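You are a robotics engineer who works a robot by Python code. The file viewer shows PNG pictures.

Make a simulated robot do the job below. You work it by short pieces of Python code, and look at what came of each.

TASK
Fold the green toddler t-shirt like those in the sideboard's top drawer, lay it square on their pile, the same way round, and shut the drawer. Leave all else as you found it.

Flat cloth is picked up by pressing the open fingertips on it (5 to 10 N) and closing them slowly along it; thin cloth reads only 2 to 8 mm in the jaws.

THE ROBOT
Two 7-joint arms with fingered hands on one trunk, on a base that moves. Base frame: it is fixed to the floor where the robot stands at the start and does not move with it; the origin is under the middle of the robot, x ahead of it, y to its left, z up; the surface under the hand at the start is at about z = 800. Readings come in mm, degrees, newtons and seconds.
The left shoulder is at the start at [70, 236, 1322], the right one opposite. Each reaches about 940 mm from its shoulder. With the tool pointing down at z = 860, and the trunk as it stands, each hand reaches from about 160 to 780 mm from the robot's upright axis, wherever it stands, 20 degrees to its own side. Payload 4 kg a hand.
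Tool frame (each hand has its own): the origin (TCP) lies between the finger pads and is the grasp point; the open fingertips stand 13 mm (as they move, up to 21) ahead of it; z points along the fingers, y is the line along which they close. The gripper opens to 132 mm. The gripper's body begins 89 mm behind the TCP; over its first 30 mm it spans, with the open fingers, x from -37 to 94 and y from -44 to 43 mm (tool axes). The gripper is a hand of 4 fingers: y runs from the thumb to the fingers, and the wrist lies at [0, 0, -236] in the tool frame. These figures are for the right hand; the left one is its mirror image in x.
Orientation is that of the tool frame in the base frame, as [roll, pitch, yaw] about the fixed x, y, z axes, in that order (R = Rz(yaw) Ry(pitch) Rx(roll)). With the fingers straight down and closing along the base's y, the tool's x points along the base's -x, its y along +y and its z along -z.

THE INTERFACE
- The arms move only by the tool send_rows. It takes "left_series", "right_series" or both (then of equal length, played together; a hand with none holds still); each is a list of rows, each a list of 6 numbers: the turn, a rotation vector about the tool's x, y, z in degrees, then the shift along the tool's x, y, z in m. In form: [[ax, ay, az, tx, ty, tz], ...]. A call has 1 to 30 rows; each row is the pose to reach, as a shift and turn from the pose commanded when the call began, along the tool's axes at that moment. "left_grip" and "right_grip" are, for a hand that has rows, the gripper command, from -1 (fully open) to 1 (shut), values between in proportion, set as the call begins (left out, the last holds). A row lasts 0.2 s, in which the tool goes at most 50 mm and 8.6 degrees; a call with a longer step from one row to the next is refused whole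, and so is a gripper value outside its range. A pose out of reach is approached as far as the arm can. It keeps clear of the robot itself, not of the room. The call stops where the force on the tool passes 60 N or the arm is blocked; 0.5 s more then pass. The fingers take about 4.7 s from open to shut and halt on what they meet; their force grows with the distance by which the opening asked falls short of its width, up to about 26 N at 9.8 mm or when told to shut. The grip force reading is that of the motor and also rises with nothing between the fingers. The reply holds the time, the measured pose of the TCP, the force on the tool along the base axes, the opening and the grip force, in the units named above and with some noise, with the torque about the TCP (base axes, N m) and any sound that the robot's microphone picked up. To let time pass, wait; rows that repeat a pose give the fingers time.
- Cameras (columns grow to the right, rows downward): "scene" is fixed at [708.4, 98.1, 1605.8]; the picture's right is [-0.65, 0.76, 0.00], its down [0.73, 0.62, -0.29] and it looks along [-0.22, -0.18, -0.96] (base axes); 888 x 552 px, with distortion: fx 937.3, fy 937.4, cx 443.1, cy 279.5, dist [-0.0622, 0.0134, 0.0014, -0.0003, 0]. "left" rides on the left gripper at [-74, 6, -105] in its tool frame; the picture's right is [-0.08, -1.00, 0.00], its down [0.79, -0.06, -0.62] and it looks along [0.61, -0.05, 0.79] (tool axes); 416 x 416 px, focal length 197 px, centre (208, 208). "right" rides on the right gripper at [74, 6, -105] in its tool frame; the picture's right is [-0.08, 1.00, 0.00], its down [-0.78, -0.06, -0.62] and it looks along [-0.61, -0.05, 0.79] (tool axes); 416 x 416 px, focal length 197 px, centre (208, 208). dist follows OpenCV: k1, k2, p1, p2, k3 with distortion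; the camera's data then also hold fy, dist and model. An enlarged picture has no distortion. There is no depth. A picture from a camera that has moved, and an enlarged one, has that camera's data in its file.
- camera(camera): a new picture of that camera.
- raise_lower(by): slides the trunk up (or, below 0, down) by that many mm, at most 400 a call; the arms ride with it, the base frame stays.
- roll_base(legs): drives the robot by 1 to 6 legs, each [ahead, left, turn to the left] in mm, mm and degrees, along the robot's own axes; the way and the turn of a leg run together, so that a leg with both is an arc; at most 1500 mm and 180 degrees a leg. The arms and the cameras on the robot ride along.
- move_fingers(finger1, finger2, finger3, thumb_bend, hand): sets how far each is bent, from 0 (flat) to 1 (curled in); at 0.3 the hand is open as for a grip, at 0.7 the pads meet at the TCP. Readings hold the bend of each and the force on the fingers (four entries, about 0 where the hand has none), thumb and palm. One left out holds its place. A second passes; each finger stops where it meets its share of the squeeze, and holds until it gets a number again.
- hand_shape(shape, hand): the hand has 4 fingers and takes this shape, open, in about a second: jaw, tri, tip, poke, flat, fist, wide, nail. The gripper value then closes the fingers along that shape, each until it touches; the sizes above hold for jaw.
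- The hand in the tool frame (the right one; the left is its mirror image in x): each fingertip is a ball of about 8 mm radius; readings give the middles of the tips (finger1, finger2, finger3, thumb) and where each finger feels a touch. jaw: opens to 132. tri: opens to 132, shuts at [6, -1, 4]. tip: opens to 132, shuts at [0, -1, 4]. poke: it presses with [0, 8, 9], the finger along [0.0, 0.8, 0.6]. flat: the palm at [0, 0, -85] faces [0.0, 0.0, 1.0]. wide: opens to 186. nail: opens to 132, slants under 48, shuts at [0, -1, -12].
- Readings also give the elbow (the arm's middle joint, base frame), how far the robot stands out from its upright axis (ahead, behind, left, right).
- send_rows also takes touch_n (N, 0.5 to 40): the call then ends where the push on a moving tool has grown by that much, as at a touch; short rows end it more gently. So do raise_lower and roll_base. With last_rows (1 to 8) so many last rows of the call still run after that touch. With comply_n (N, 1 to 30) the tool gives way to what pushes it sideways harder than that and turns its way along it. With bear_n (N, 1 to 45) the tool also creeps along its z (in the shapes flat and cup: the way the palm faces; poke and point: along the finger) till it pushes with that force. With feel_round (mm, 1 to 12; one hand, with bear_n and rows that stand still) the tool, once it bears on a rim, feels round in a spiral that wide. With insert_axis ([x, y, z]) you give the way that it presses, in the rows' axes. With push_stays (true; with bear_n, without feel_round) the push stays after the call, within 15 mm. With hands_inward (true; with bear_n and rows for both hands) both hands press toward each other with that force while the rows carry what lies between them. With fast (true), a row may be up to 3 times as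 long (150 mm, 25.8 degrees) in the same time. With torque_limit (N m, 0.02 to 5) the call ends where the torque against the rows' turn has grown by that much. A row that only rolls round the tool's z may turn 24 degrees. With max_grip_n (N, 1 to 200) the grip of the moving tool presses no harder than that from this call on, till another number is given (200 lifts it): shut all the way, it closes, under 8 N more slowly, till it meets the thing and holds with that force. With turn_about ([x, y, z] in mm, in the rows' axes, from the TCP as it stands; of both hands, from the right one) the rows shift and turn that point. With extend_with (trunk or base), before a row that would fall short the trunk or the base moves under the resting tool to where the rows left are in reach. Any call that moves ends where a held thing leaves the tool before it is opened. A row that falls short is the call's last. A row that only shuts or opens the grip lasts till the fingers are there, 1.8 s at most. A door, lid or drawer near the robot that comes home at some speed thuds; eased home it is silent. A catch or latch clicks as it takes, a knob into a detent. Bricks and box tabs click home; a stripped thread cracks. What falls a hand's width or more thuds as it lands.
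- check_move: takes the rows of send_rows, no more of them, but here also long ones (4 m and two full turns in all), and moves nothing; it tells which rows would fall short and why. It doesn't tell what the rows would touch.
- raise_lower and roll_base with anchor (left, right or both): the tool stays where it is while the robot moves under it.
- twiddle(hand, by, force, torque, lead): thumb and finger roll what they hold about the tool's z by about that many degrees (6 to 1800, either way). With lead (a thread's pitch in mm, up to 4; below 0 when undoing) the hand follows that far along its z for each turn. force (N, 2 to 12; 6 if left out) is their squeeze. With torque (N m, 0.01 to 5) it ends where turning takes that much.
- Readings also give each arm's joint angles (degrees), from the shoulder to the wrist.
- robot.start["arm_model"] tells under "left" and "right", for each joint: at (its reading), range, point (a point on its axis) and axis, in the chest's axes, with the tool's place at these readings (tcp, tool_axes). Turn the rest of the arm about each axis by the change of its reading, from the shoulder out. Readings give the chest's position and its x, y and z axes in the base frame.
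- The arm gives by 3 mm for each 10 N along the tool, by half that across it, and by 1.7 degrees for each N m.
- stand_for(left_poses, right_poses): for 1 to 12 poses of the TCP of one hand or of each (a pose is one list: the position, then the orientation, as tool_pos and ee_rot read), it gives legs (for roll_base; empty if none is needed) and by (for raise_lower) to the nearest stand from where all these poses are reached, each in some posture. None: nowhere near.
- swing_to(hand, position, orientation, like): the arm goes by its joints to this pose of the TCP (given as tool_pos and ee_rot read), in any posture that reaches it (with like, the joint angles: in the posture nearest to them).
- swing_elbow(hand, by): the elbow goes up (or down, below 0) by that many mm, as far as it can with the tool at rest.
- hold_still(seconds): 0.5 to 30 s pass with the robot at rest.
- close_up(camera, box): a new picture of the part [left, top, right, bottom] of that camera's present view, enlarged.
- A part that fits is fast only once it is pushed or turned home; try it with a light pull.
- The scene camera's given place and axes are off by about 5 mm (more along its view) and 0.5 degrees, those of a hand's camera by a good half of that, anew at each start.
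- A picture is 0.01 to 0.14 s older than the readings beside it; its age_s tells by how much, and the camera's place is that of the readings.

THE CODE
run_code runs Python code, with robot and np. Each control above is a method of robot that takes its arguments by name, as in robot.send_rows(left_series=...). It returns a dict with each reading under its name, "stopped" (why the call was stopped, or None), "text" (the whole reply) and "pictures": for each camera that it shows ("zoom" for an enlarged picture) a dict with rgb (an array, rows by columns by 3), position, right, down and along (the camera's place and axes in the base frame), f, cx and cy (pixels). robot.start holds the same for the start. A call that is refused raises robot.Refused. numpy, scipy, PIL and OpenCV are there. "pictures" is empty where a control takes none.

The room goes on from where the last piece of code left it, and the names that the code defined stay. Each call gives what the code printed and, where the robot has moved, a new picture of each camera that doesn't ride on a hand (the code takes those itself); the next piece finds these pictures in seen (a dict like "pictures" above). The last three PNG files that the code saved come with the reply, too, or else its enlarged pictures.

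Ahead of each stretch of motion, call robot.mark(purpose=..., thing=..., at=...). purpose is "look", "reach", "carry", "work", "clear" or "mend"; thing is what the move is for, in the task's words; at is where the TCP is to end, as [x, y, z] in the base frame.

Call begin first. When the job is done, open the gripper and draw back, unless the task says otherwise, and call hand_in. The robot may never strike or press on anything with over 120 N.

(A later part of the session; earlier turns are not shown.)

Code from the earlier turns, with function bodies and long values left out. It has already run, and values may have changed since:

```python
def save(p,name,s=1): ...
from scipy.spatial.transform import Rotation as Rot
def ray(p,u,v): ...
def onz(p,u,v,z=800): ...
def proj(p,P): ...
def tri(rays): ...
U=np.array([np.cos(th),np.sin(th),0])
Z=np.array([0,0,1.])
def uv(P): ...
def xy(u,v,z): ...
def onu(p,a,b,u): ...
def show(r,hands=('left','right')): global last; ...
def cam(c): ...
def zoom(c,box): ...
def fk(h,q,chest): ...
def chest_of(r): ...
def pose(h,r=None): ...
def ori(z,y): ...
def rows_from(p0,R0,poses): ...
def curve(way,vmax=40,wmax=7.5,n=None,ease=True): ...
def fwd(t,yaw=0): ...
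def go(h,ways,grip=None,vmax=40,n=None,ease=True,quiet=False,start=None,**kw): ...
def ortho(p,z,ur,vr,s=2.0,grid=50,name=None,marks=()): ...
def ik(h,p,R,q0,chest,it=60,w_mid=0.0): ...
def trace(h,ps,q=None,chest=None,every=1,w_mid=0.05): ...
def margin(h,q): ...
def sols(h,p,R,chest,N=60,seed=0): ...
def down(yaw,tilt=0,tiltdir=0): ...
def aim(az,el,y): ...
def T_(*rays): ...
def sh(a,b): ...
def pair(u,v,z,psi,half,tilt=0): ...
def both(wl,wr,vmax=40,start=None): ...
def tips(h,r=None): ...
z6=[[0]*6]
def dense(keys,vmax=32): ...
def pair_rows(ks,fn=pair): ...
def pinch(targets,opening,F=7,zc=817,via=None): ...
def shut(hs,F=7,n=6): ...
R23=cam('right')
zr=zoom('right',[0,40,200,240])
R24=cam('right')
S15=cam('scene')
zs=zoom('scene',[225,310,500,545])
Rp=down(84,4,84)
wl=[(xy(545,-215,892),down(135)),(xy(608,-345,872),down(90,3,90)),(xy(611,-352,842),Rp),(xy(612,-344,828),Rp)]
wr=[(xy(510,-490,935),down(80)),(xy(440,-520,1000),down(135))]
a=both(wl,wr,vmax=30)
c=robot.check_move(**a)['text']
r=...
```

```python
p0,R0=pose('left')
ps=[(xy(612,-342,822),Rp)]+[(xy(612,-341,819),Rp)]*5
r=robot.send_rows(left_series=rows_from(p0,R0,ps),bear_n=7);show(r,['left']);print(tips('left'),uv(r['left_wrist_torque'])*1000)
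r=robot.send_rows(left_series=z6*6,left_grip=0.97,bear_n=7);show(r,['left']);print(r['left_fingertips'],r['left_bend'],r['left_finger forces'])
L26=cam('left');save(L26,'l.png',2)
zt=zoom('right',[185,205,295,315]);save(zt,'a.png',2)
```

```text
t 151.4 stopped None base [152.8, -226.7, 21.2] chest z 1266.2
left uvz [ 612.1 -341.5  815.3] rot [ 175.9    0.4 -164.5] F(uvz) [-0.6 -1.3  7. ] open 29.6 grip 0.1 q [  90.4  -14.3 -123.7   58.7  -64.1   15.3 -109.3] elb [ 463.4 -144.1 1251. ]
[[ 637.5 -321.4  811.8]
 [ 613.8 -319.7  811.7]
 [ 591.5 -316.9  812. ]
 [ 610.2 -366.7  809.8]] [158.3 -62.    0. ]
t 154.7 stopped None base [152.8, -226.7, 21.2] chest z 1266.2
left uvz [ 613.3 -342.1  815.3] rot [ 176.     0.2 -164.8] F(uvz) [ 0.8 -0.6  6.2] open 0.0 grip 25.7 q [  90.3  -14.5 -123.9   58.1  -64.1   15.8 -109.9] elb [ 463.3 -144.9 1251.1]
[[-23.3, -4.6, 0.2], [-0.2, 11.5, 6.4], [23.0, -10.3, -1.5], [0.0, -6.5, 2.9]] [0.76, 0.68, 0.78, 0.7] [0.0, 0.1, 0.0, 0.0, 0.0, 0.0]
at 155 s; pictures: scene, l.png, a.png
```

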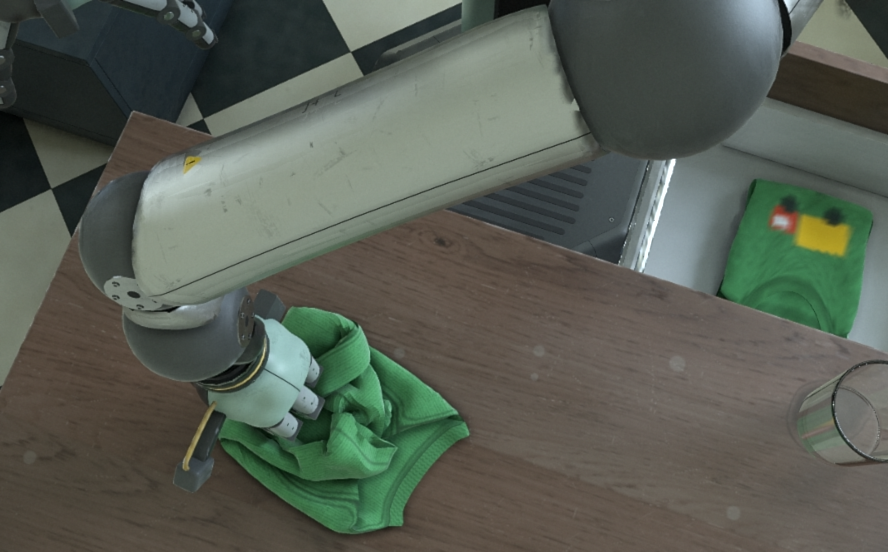

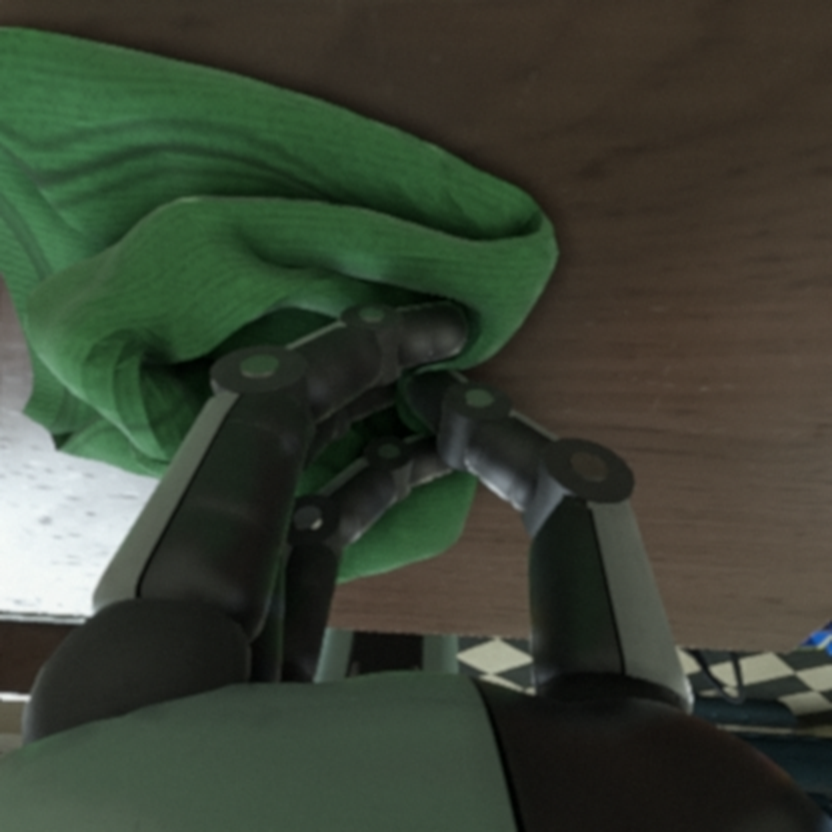

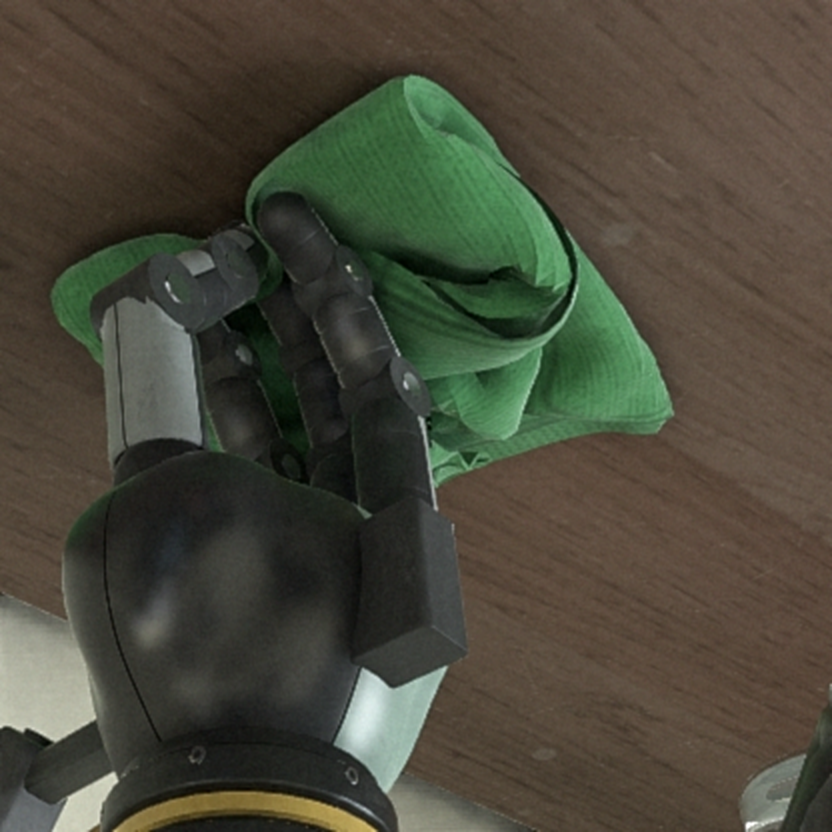

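```python
r=robot.move_fingers(finger1=0.69,finger3=0.69,hand='left');show(r,['left']);print(r['left_fingertips'],r['left_bend'],r['left_finger forces'],r['left_shape'])
L26=cam('left');save(L26,'l.png',2)
zt=zoom('right',[185,205,295,315]);save(zt,'a.png',2)
```

```text
t 156.1 stopped None base [152.8, -226.7, 21.2] chest z 1266.2
left uvz [ 613.1 -342.8  816. ] rot [ 176.     0.2 -164.9] F(uvz) [-0.4 -2.7  9.7] open 9.8 grip 0.1 q [  90.3  -14.6 -123.9   58.   -64.1   15.9 -110. ] elb [ 462.7 -145.9 1251. ]
[[-21.9, 6.6, 3.7], [0.5, 13.9, 6.9], [23.3, 7.0, 5.6], [-0.2, -2.4, 1.3]] [0.71, 0.66, 0.71, 0.73] [0.0, 0.0, 0.1, 0.0, 0.1, 0.0] fingers
at 157 s; pictures: scene, l.png, a.png
```

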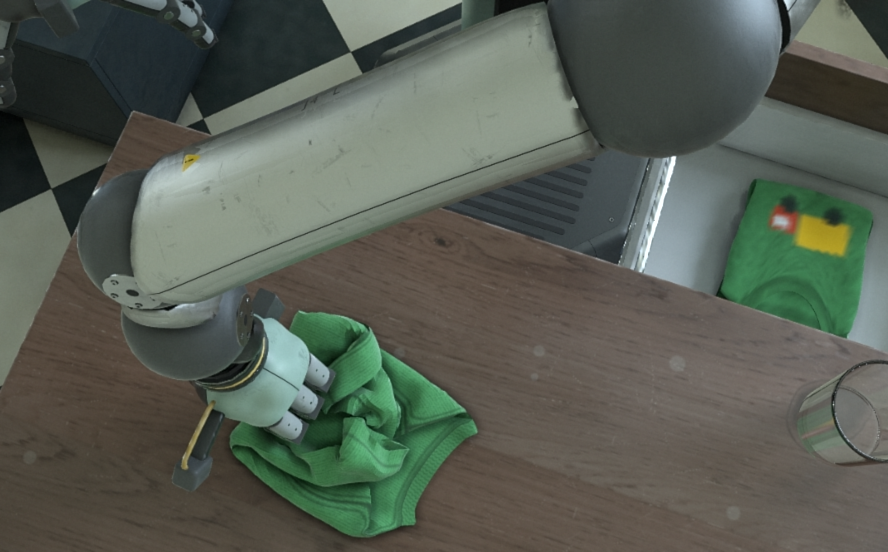

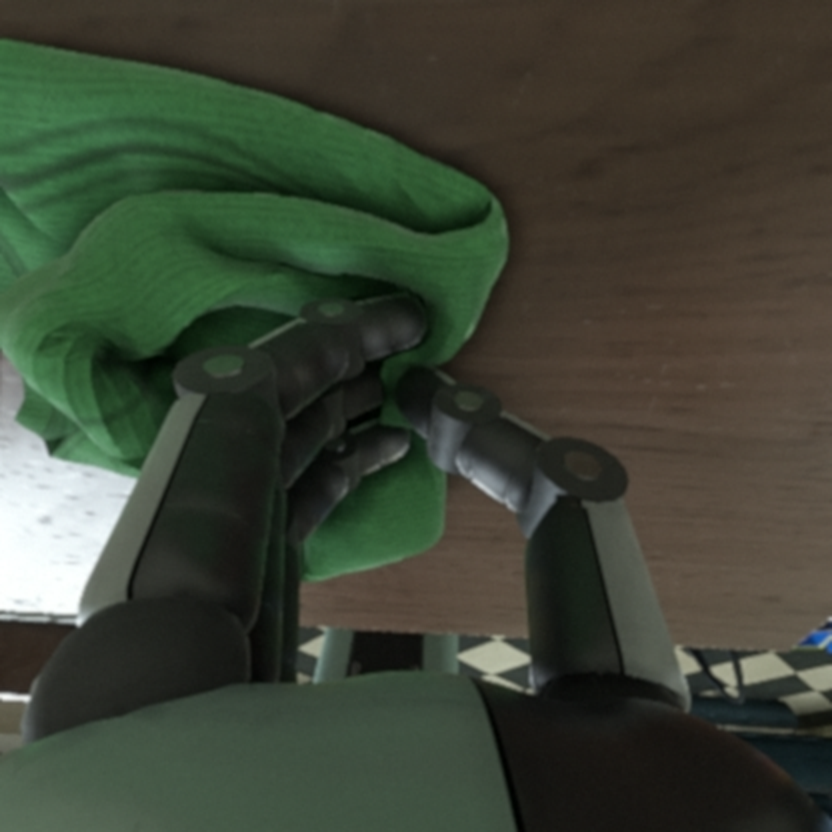

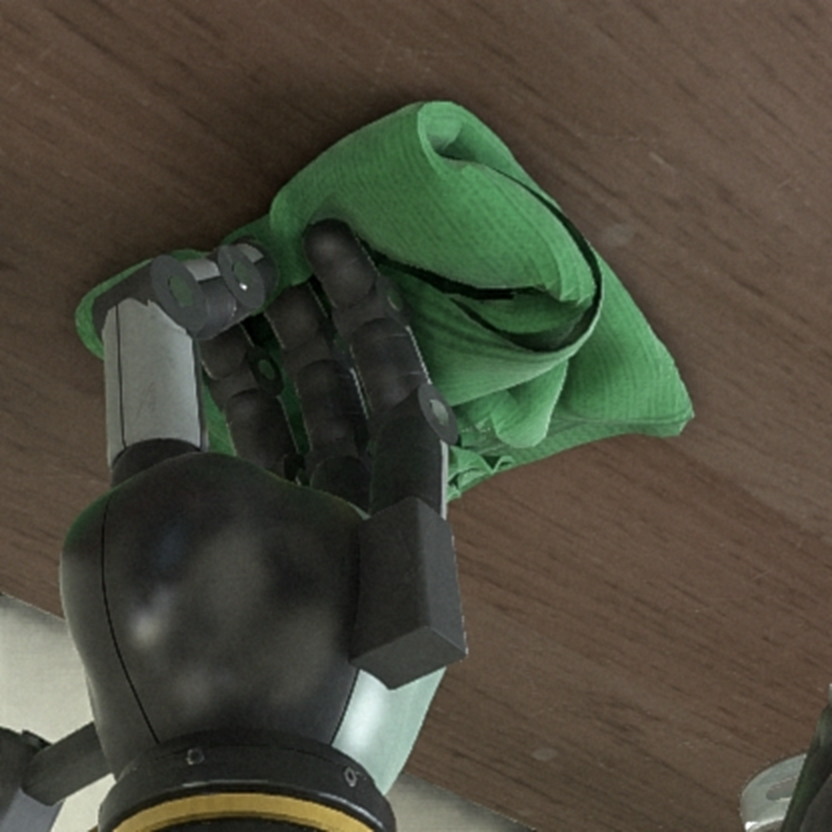

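```python
robot.mark(purpose='carry',thing='the folded t-shirt',at=list(xy(590,-260,1010)))
r=go('left',[(xy(613,-340,835),down(84,3,84)),(xy(614,-318,885),down(84))],vmax=16)
print(r['left_fingertips'],r['left_bend'])
L26=cam('left');save(L26,'l.png',2)
zt=zoom('right',[185,205,305,325]);save(zt,'a.png',2)
```

```text
t 158.6 stopped None base [152.8, -226.7, 21.2] chest z 1266.3
left uvz [ 613.1 -316.2  880.6] rot [-179.8   -0.4 -164.5] F(uvz) [ 0.2  0.  -0.4] open 10.1 grip 0.0 q [  97.8   -3.5 -117.2   72.7  -65.3   15.7 -108. ] elb [ 477.2  -81.7 1299.2]
[[-23.0, 8.9, 4.3], [-0.3, 16.1, 7.7], [22.8, 10.7, 5.3], [0.8, 1.4, -2.4]] [0.69, 0.64, 0.69, 0.76]
at 159 s; pictures: scene, l.png, a.png
```

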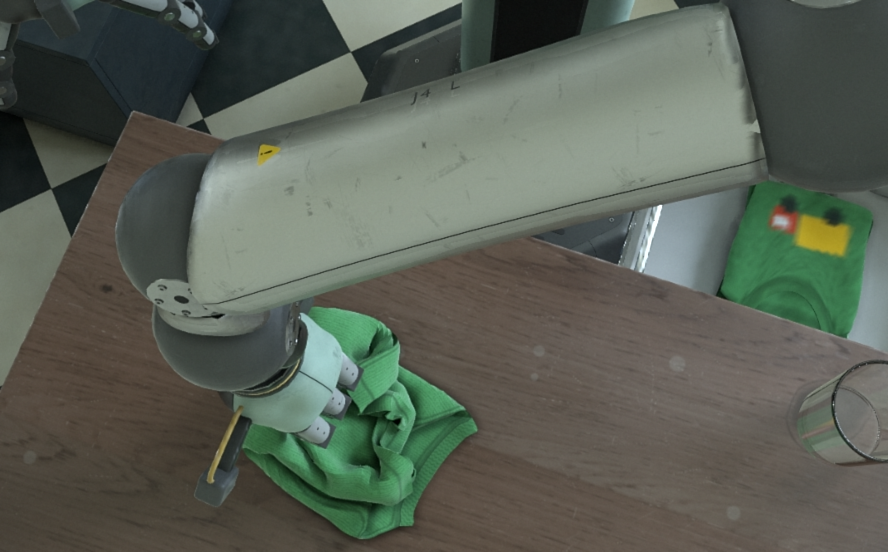

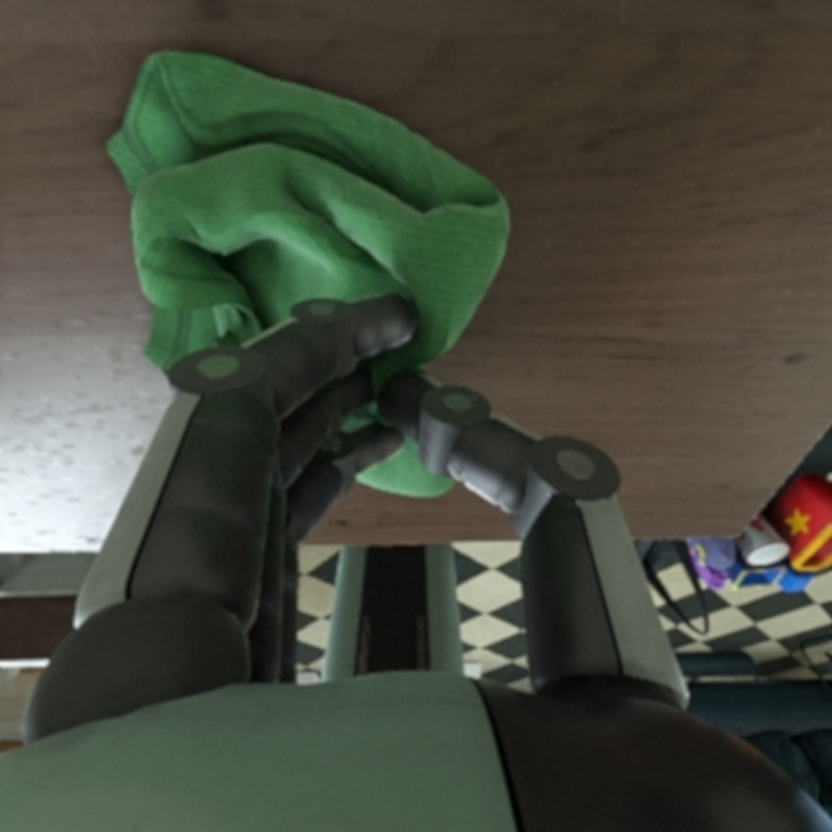

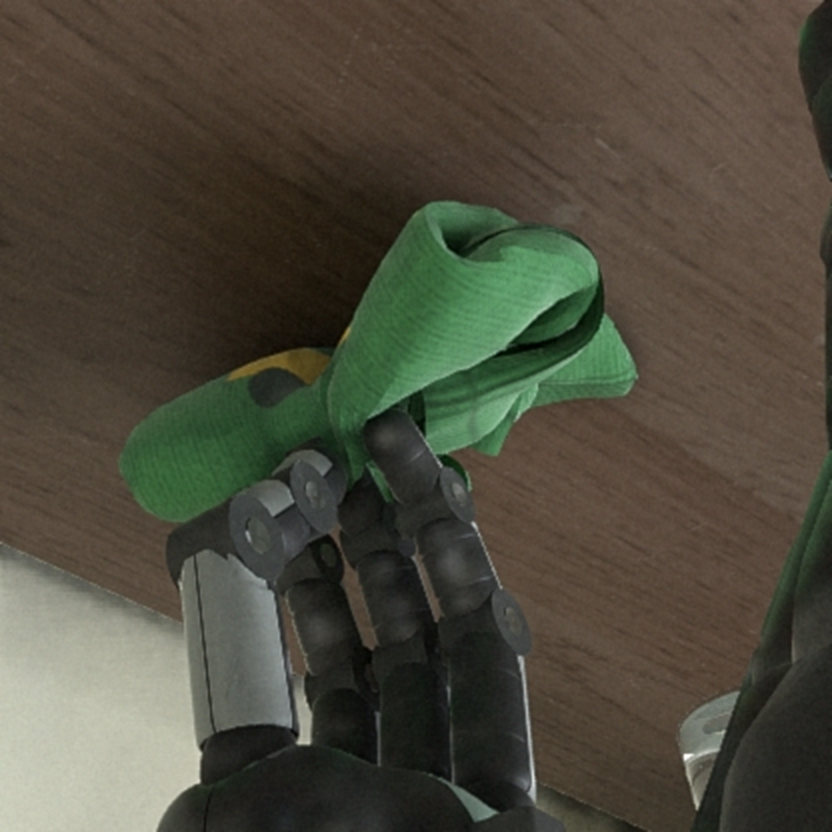

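```python
w=[(xy(617,-270,955),down(84)),(xy(610,-245,1008),down(100)),(xy(570,-235,1020),down(140)),(xy(520,-225,1020),down(180))]
c=robot.check_move(left_series=rows_from(*pose('left'),curve([pose('left')]+w,vmax=24)))['text'];print(c.split('\n')[0])
if c.startswith('every'):
    r=go('left',w,vmax=24)
    print(r['left_fingertips'],r['left_bend'])
    L27=cam('left');save(L27,'l.png',2)
    R27=cam('right');q=proj(R27,xy(520,-225,920))[0];print(q)
    zt=zoom('right',[q[0]-60,q[1]-65,q[0]+60,q[1]+55]);save(zt,'a.png',2)
```

```text
every row is in reach
t 163.2 stopped None base [152.8, -226.7, 21.3] chest z 1266.1
left uvz [ 519.3 -225.1 1020.5] rot [-179.8    0.1  -68.7] F(uvz) [ 0.2 -0.2 -0.5] open 10.0 grip 0.0 q [ 116.9   17.5 -109.6  111.6  -70.4   19.3    3.2] elb [ 441.5   44.  1411.1]
[[-23.0, 8.9, 4.3], [-0.3, 16.1, 7.7], [22.8, 10.7, 5.3], [1.3, 5.4, -3.2]] [0.69, 0.64, 0.69, 0.78]
[305.9 288.6]
at 165 s; pictures: scene, l.png, a.png
```

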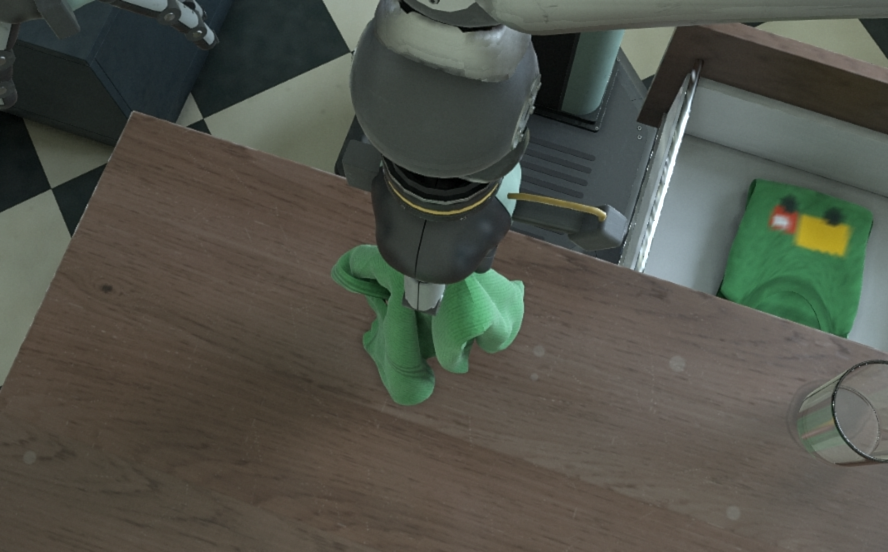

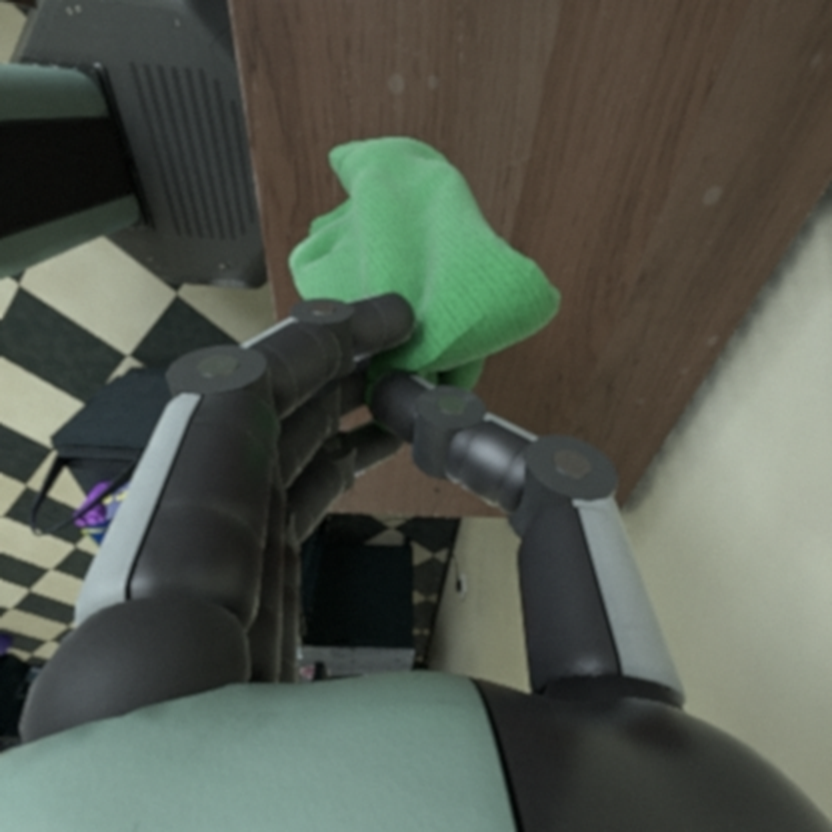

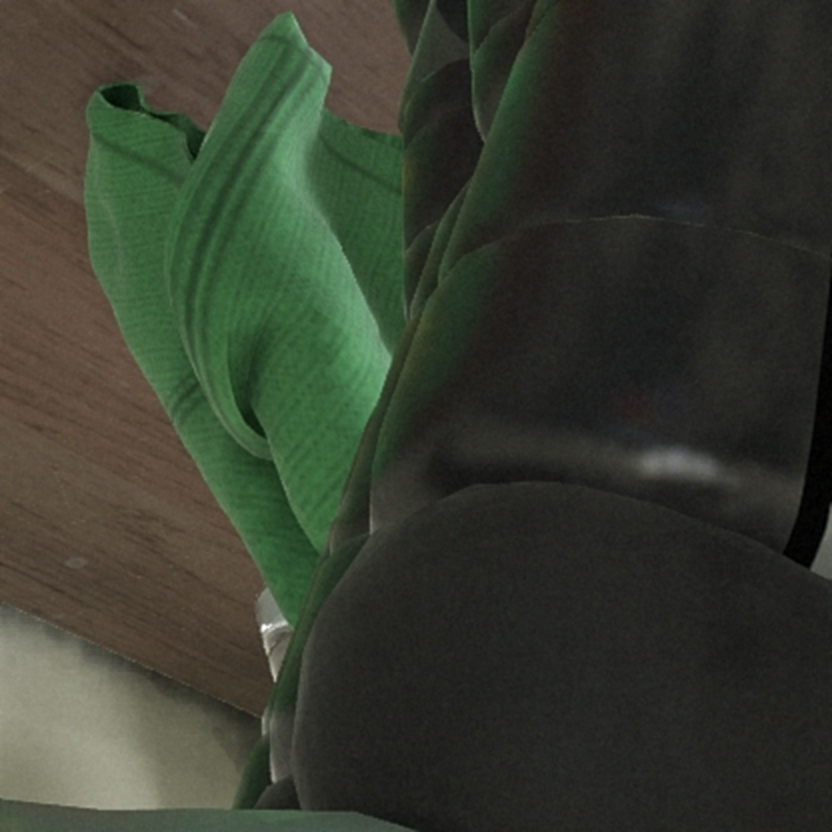

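```python
zu=zoom('scene',[315,225,545,415]);save(zu,'a.png',1.4)
zv=zoom('left',[135,55,295,215]);save(zv,'b.png',2)
save(R27,'r.png',2)
```

```text
at 166 s; pictures: a.png, b.png, r.png
```

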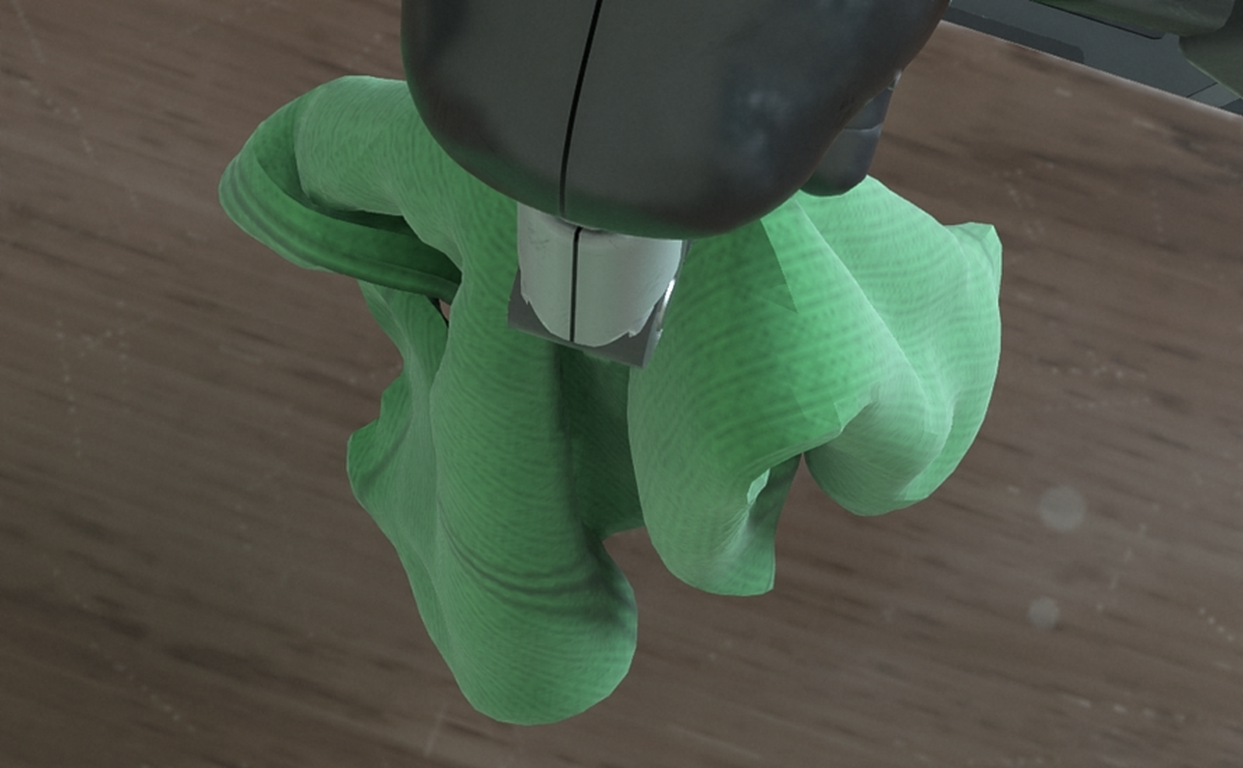

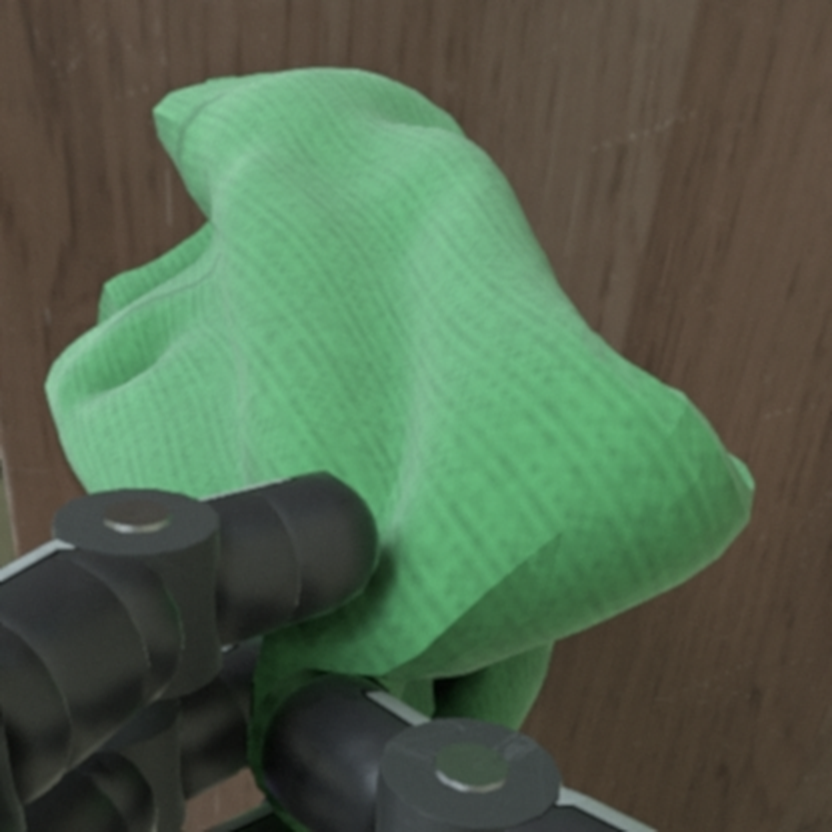

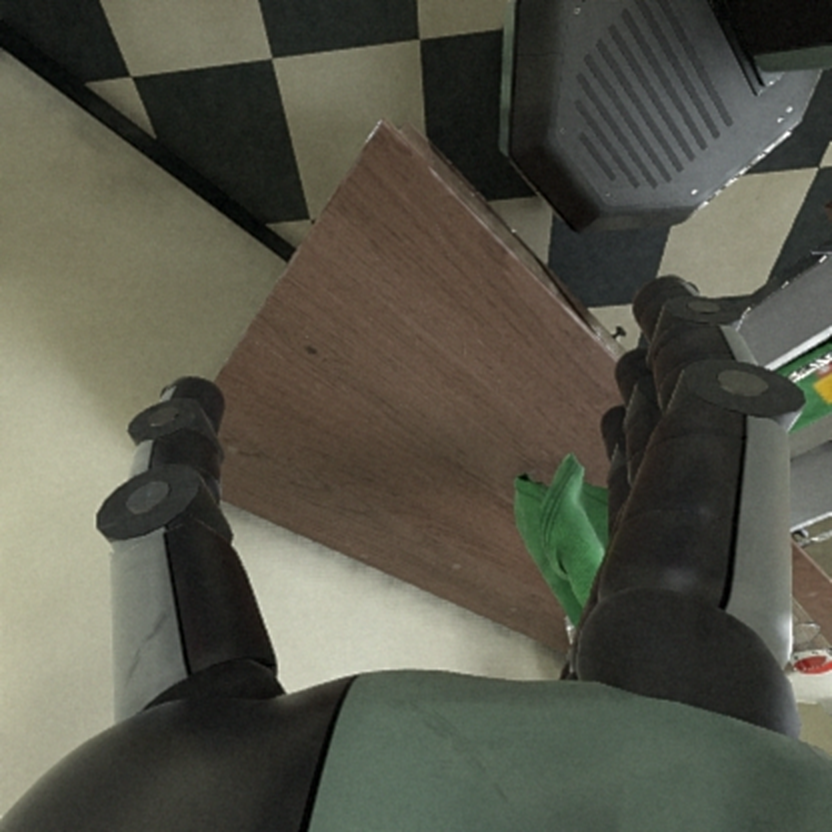

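```python
w=[(xy(575,-170,1026),down(130)),(xy(605,-135,1022),down(92)),(xy(608,-175,985),down(90)),(xy(608,-310,865),down(90)),(xy(608,-365,830),down(90))]
ps=curve([pose('left')]+w,vmax=28);c=robot.check_move(left_series=rows_from(*pose('left'),ps))['text'];print(len(ps),c.split('\n')[0])
if c.startswith('every'):
    robot.mark(purpose='mend',thing='the folded t-shirt (came partly undone; lay it back)',at=list(w[-1][0]))
    r=go('left',w,vmax=28)
    L28=cam('left');save(L28,'l.png',2)
    zt=zoom('right',[185,205,315,335]);save(zt,'a.png',2)
```

```text
25 every row is in reach
t 171.1 stopped None base [152.8, -226.7, 21.3] chest z 1265.0
left uvz [ 607.7 -365.3  829.6] rot [-180.    -0.1 -158.5] F(uvz) [0.1 0.6 1. ] open 10.2 grip 0.0 q [  92.3  -13.7 -122.5   60.9  -61.2   17.3 -101.2] elb [ 464.4 -141.1 1262.1]
at 171 s; pictures: scene, l.png, a.png
```

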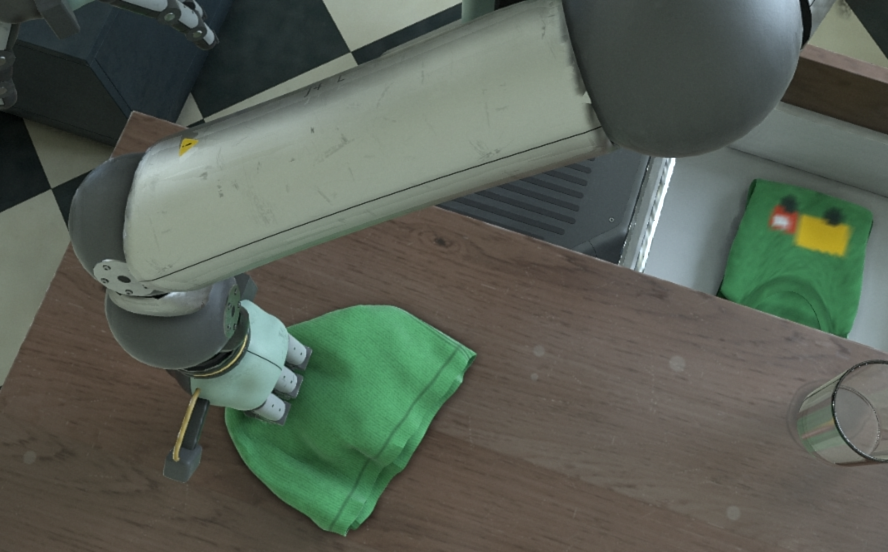

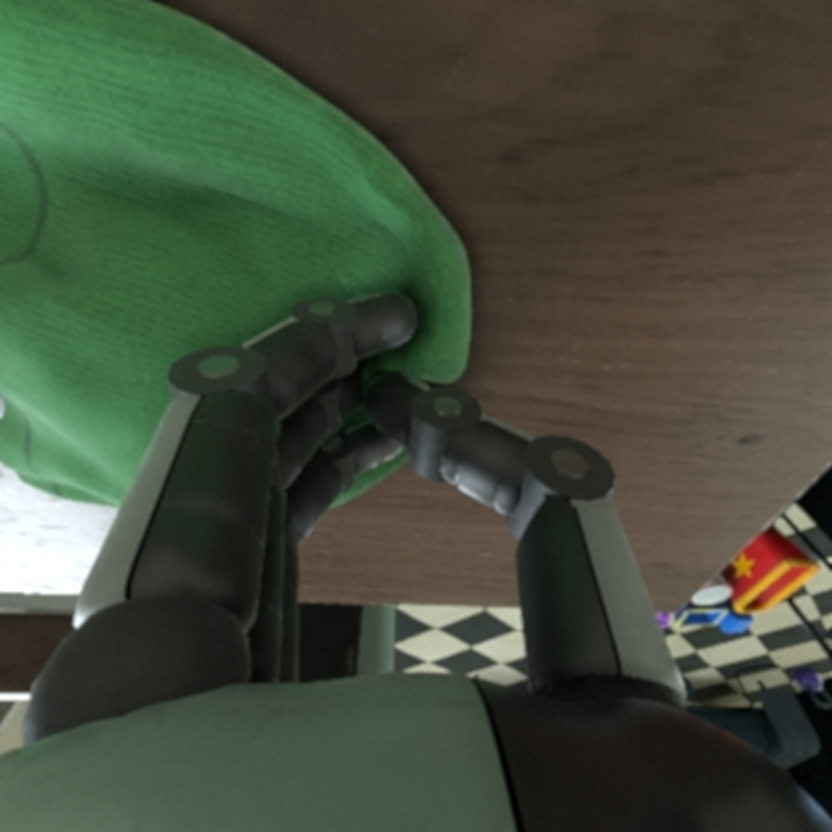

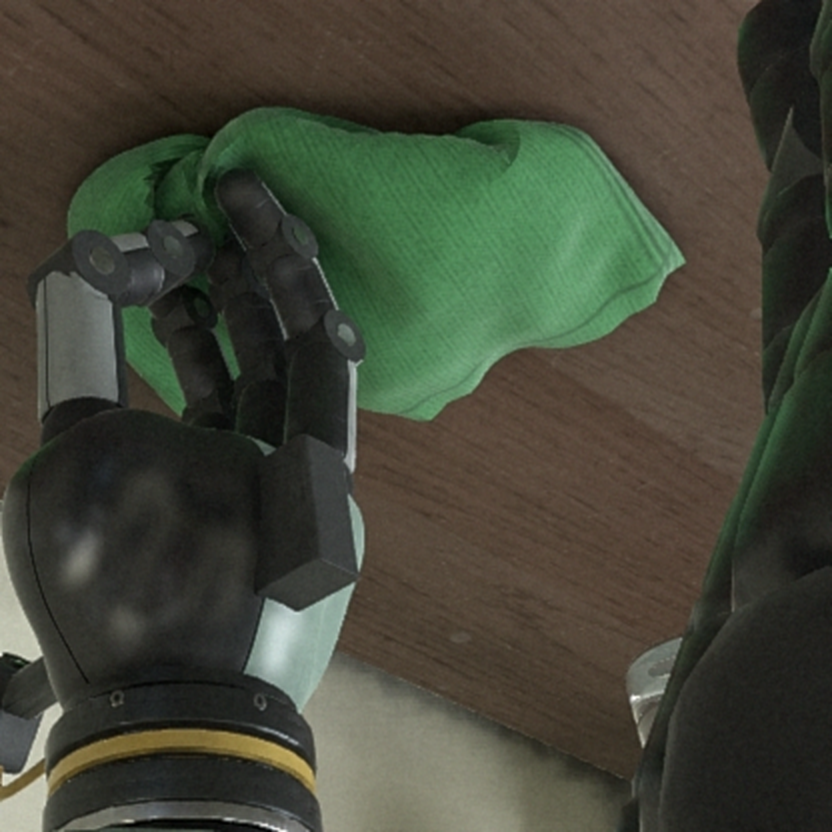

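```python
r=robot.send_rows(left_series=z6*2,left_grip=1-34/66);show(r,['left']);print(r['left_shape'],r['left_fingertips'])
r=go('left',[(xy(608,-368,865),down(90)),(xy(570,-260,900),down(125)),(xy(490,-110,900),down(175))],vmax=34)
S16=cam('scene');ortho(S16,812,(470,760),(-420,-120),s=3.2,name='a.png')
L29=cam('left');save(L29,'l.png',2)
zt=zoom('right',[205,200,315,310]);save(zt,'b.png',2)
```

```text
t 172.5 stopped None base [152.8, -226.7, 21.2] chest z 1265.1
left uvz [ 608.1 -365.4  829.8] rot [-179.9   -0.1 -158.5] F(uvz) [ 0.1 -0.4  0.4] open 35.0 grip 0.1 q [  92.3  -13.6 -122.5   61.   -61.1   17.3 -101.2] elb [ 464.9 -140.2 1262. ]
jaw [[-23.1, 25.2, 5.4], [-0.9, 23.7, 5.1], [22.8, 25.3, 5.2], [0.1, -26.6, 4.2]]
t 175.9 stopped None base [152.8, -226.7, 21.2] chest z 1265.1
left uvz [ 489.5 -108.7  899.6] rot [-179.7   -0.1  -73.5] F(uvz) [ 0.3 -0.4 -0.1] open 35.0 grip 0.1 q [ 102.1   36.2 -115.3  121.9  -69.4   -1.5  -11.4] elb [ 426.9  149.5 1314.9]
at 176 s; pictures: scene, a.png, l.png, b.png
```

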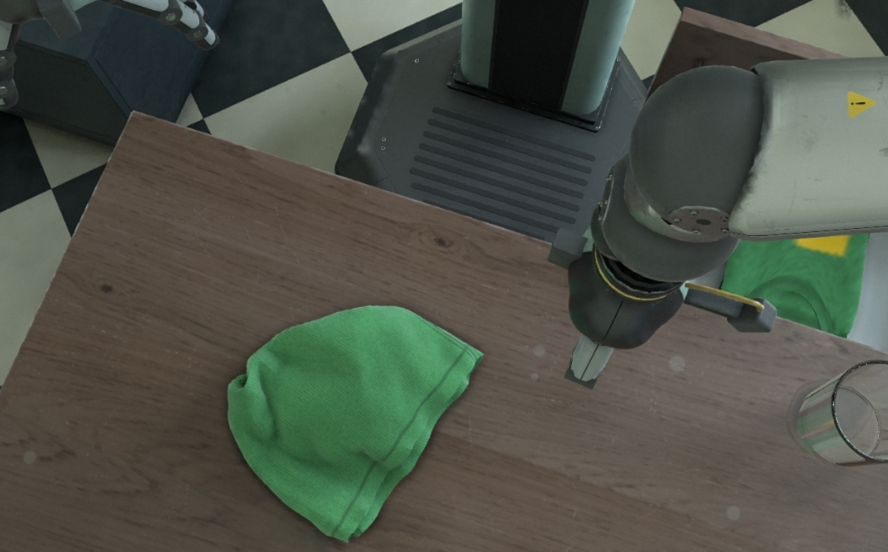

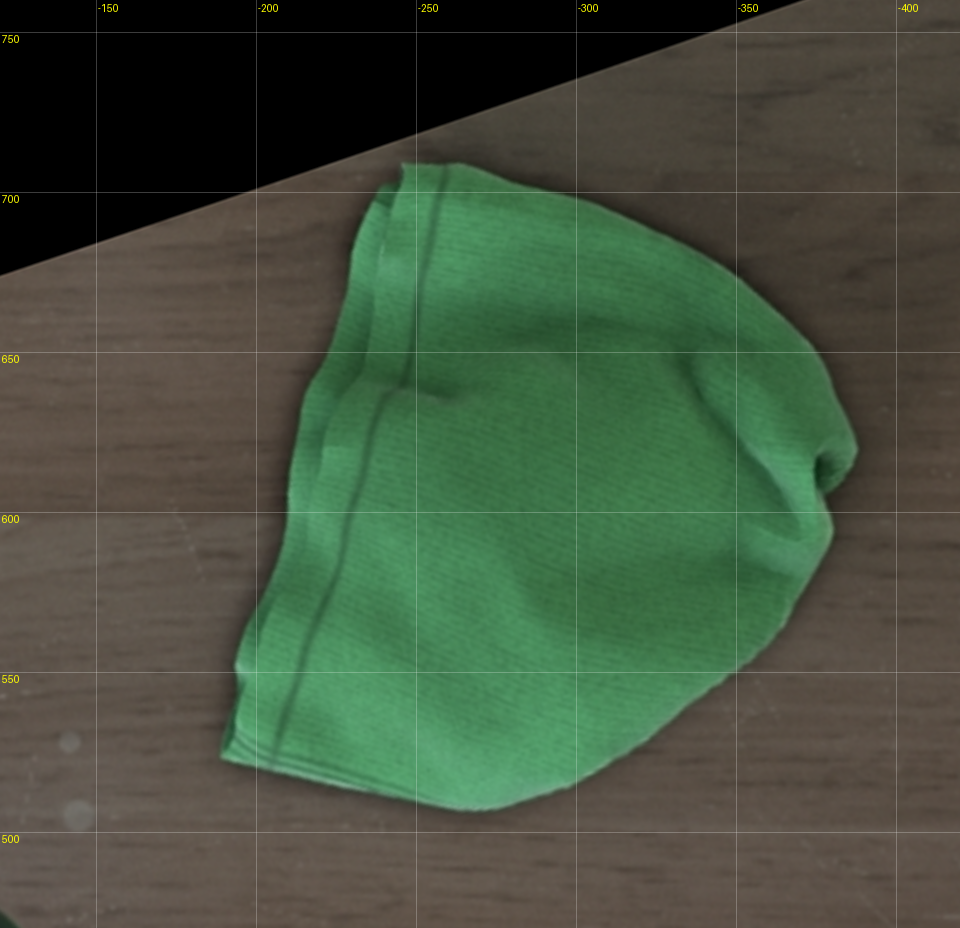

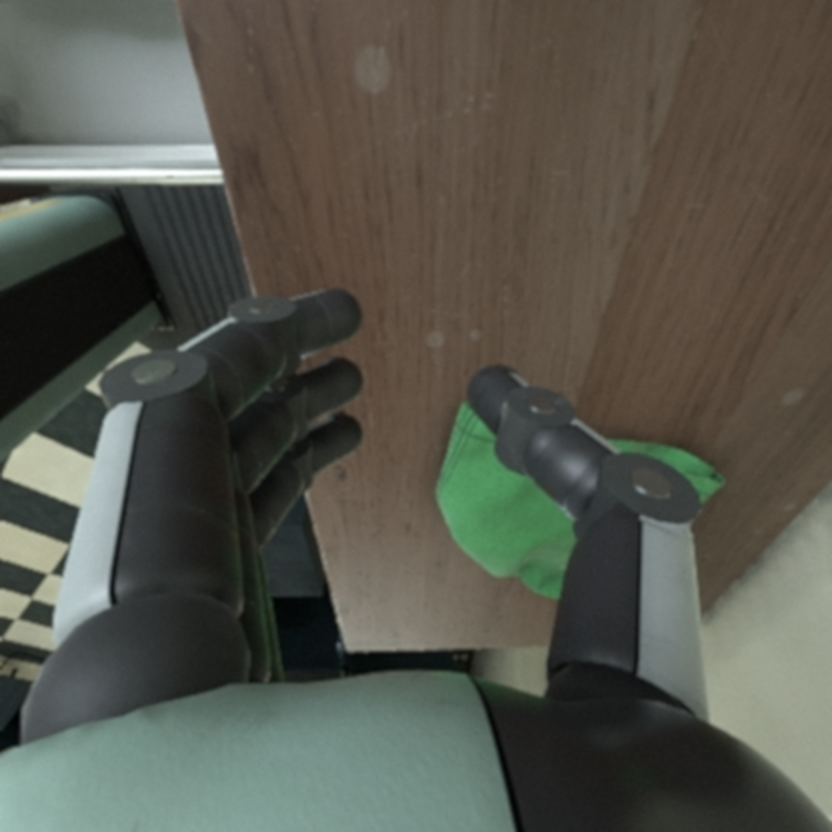

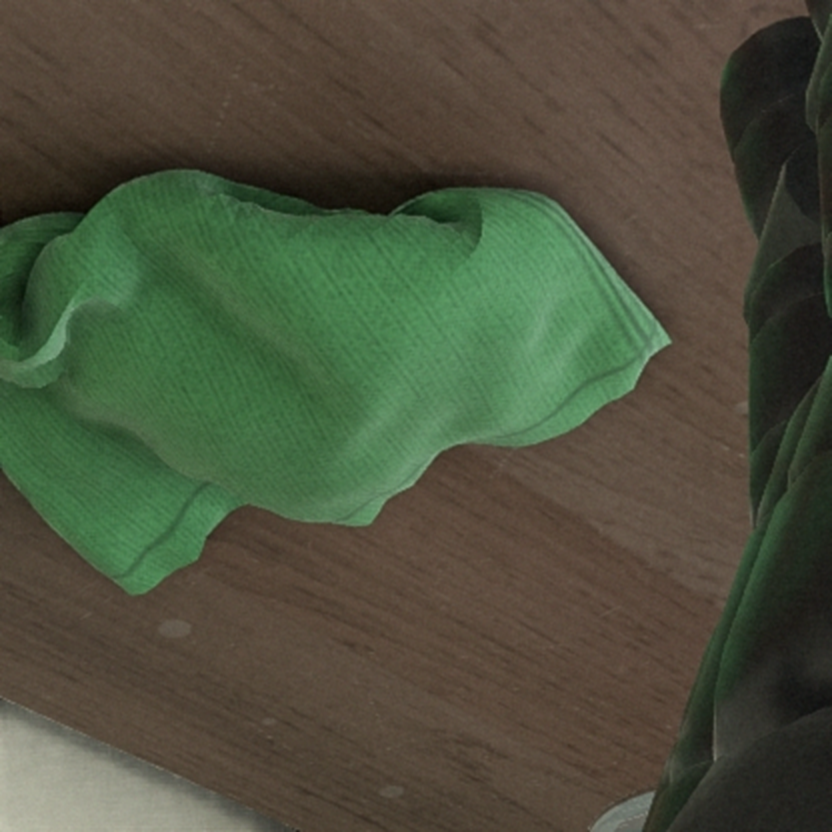

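```python
def pr2(u,v,z,psi,half,tl=0,yl=0,yr=180,tf=0):
    "left hand at +psi end; tl: wrists lean apart; yaws relative to psi"
    d=np.array([np.cos(np.radians(psi)),np.sin(np.radians(psi))]);M=np.array([u,v])
    Rl=down(psi+yl,tl,psi+180);Rr=down(psi+yr,tl,psi)
    if tf:
        T=Rot.from_rotvec(np.cross(-Z,U)*np.radians(tf)).as_matrix();Rl=T@Rl;Rr=T@Rr
    return (xy(*(M+d*half),z),Rl),(xy(*(M-d*half),z),Rr)
wl0=[(xy(560,-160,900),down(230)),(xy(640,-220,885),down(290)),(xy(683,-252,850),down(344.5)),(xy(683,-252,815),down(344.5))]
wr0=[(xy(470,-400,950),down(145)),(xy(520,-270,890),down(160)),(xy(546,-207,850),down(167)),(xy(546,-207,815),down(167))]
keys=[(600,-235,900,-17,73),(560,-200,1020,-14,75),(530,-140,1150,-12,76),(530,-150,1120,-12,76),(530,-290,980,-8,76),(530,-440,825,-5,76)]
wl=wl0+[pr2(*k)[0] for k in keys];wr=wr0+[pr2(*k)[1] for k in keys]
print(robot.check_move(left_series=rows_from(*pose('left'),wl),right_series=rows_from(*pose('right'),wr))['text'])
print('L');trace('left',curve([pose('left')]+wl),every=6,w_mid=.15)
print('R');_=trace('right',curve([pose('right')]+wr),every=6,w_mid=.15)
```

```text
left hand would fall short: row 10 (row 10: the arm would meet the other arm; short by 47.0 mm and 1.0 degrees; no clear posture reaches the last pose from here; it does with the base 100.0 mm ahead and 0.0 to the left; it does with the tool turned by [4.0, -14.0, 0.0] degrees about the base axes; with extend_with the robot looks for a place from which the rows are in reach)
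left fingertips at the last pose, as now bent (base frame): [[757.0, -210.0, 819.0], [751.0, -188.0, 819.0], [744.0, -166.0, 819.0], [701.0, -203.0, 821.0]]
right fingertips at the last pose, as now bent (base frame): [[516.0, -281.0, 820.0], [509.0, -259.0, 820.0], [503.0, -237.0, 820.0], [653.0, -217.0, 822.0]]
L
1 [ 492.6 -110.9  899.7] [ 101.7   35.4 -115.1  120.1  -69.4   -0.9   -9.8] 0.0 0.0 elb [ 428.6  146.3 1312.9] d 390
7 [ 544.6 -148.7  900. ] [ 101.3   26.6 -114.9  107.1  -68.2    4.    27.3] 0.0 0.0 elb [ 451.8   98.6 1315.9] d 448
13 [ 603.3 -192.4  895. ] [  99.2   16.5 -114.5   89.7  -68.2    8.9   63.8] 0.0 0.0 elb [ 471.    39.3 1306.9] d 516
19 [ 653.7 -230.2  880.6] [  94.4    6.6 -113.1   69.7  -70.2   11.8   97.5] 0.0 0.0 elb [ 480.2  -20.8 1280.2] d 578
25 [ 683. -252.  847.] [  85.5   -1.3 -106.1   48.8  -74.9    7.   126.3] 0.0 0.0 elb [ 476.7  -70.  1229.6] d 621
31 [ 638.5 -225.5 1001. ] [ 109.5    9.5 -113.    80.1  -73.9   22.3  145.5] 0.0 0.0 elb [ 463.5   -2.7 1369.9] d 543
37 [ 604.4 -178.4 1098.4] [ 124.7   17.5 -115.6   92.8  -74.5   32.2  150.8] 0.0 0.0 elb [ 419.1   45.9 1447.7] d 500
43 [ 605.4 -340.8  937.7] [  98.1   -5.3 -106.4   69.1  -76.8   13.6  157.8] 0.0 0.0 elb [ 472.6  -94.  1305. ] d 573
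48 [ 605.7 -446.6  825. ] [ 75.5 -23.  -88.6   2.  -76.7  -8.1 111.8] 173.0 2.8 elb [ 429.4 -196.3 1189.3] d 651
R
1 [ 442.3 -507.4  996. ] [ 120.6   53.2 -117.1  136.   -75.9   10.8   33.9] 0.0 0.0 elb [ 335.7 -763.7 1370.8] d 313
7 [ 499.8 -322.   915.6] [ 104.6   17.6 -114.6  112.4  -66.3    5.6   28.8] 0.0 0.0 elb [ 462.4 -580.7 1339.1] d 426
13 [ 540.  -211.2  847.9] [  92.    -1.1 -112.4   84.6  -67.8    4.1   11.1] 0.0 0.0 elb [ 477.8 -466.9 1266. ] d 534
19 [ 473.8 -162.7 1069.2] [ 126.3   -5.2 -107.3   98.9  -63.3   32.5   29.6] 0.0 0.0 elb [ 412.9 -441.1 1461.3] d 484
25 [ 455.3 -188.3 1055.6] [ 125.2   -1.2 -106.7  106.8  -62.7   28.8   29.9] 0.0 0.0 elb [ 419.1 -465.5 1458.4] d 452
31 [ 454.5 -353.9  905.9] [ 103.7   23.2 -115.1  123.2  -66.8    0.2   13.7] 0.0 0.0 elb [ 454.7 -613.4 1331.1] d 377
35 [ 454.3 -433.4  825. ] [  87.7   37.9 -113.4  120.4  -69.1  -13.8   -4.9] 0.0 0.0 elb [ 421.3 -693.4 1241.9] d 389
at 176 s; pictures: scene
```

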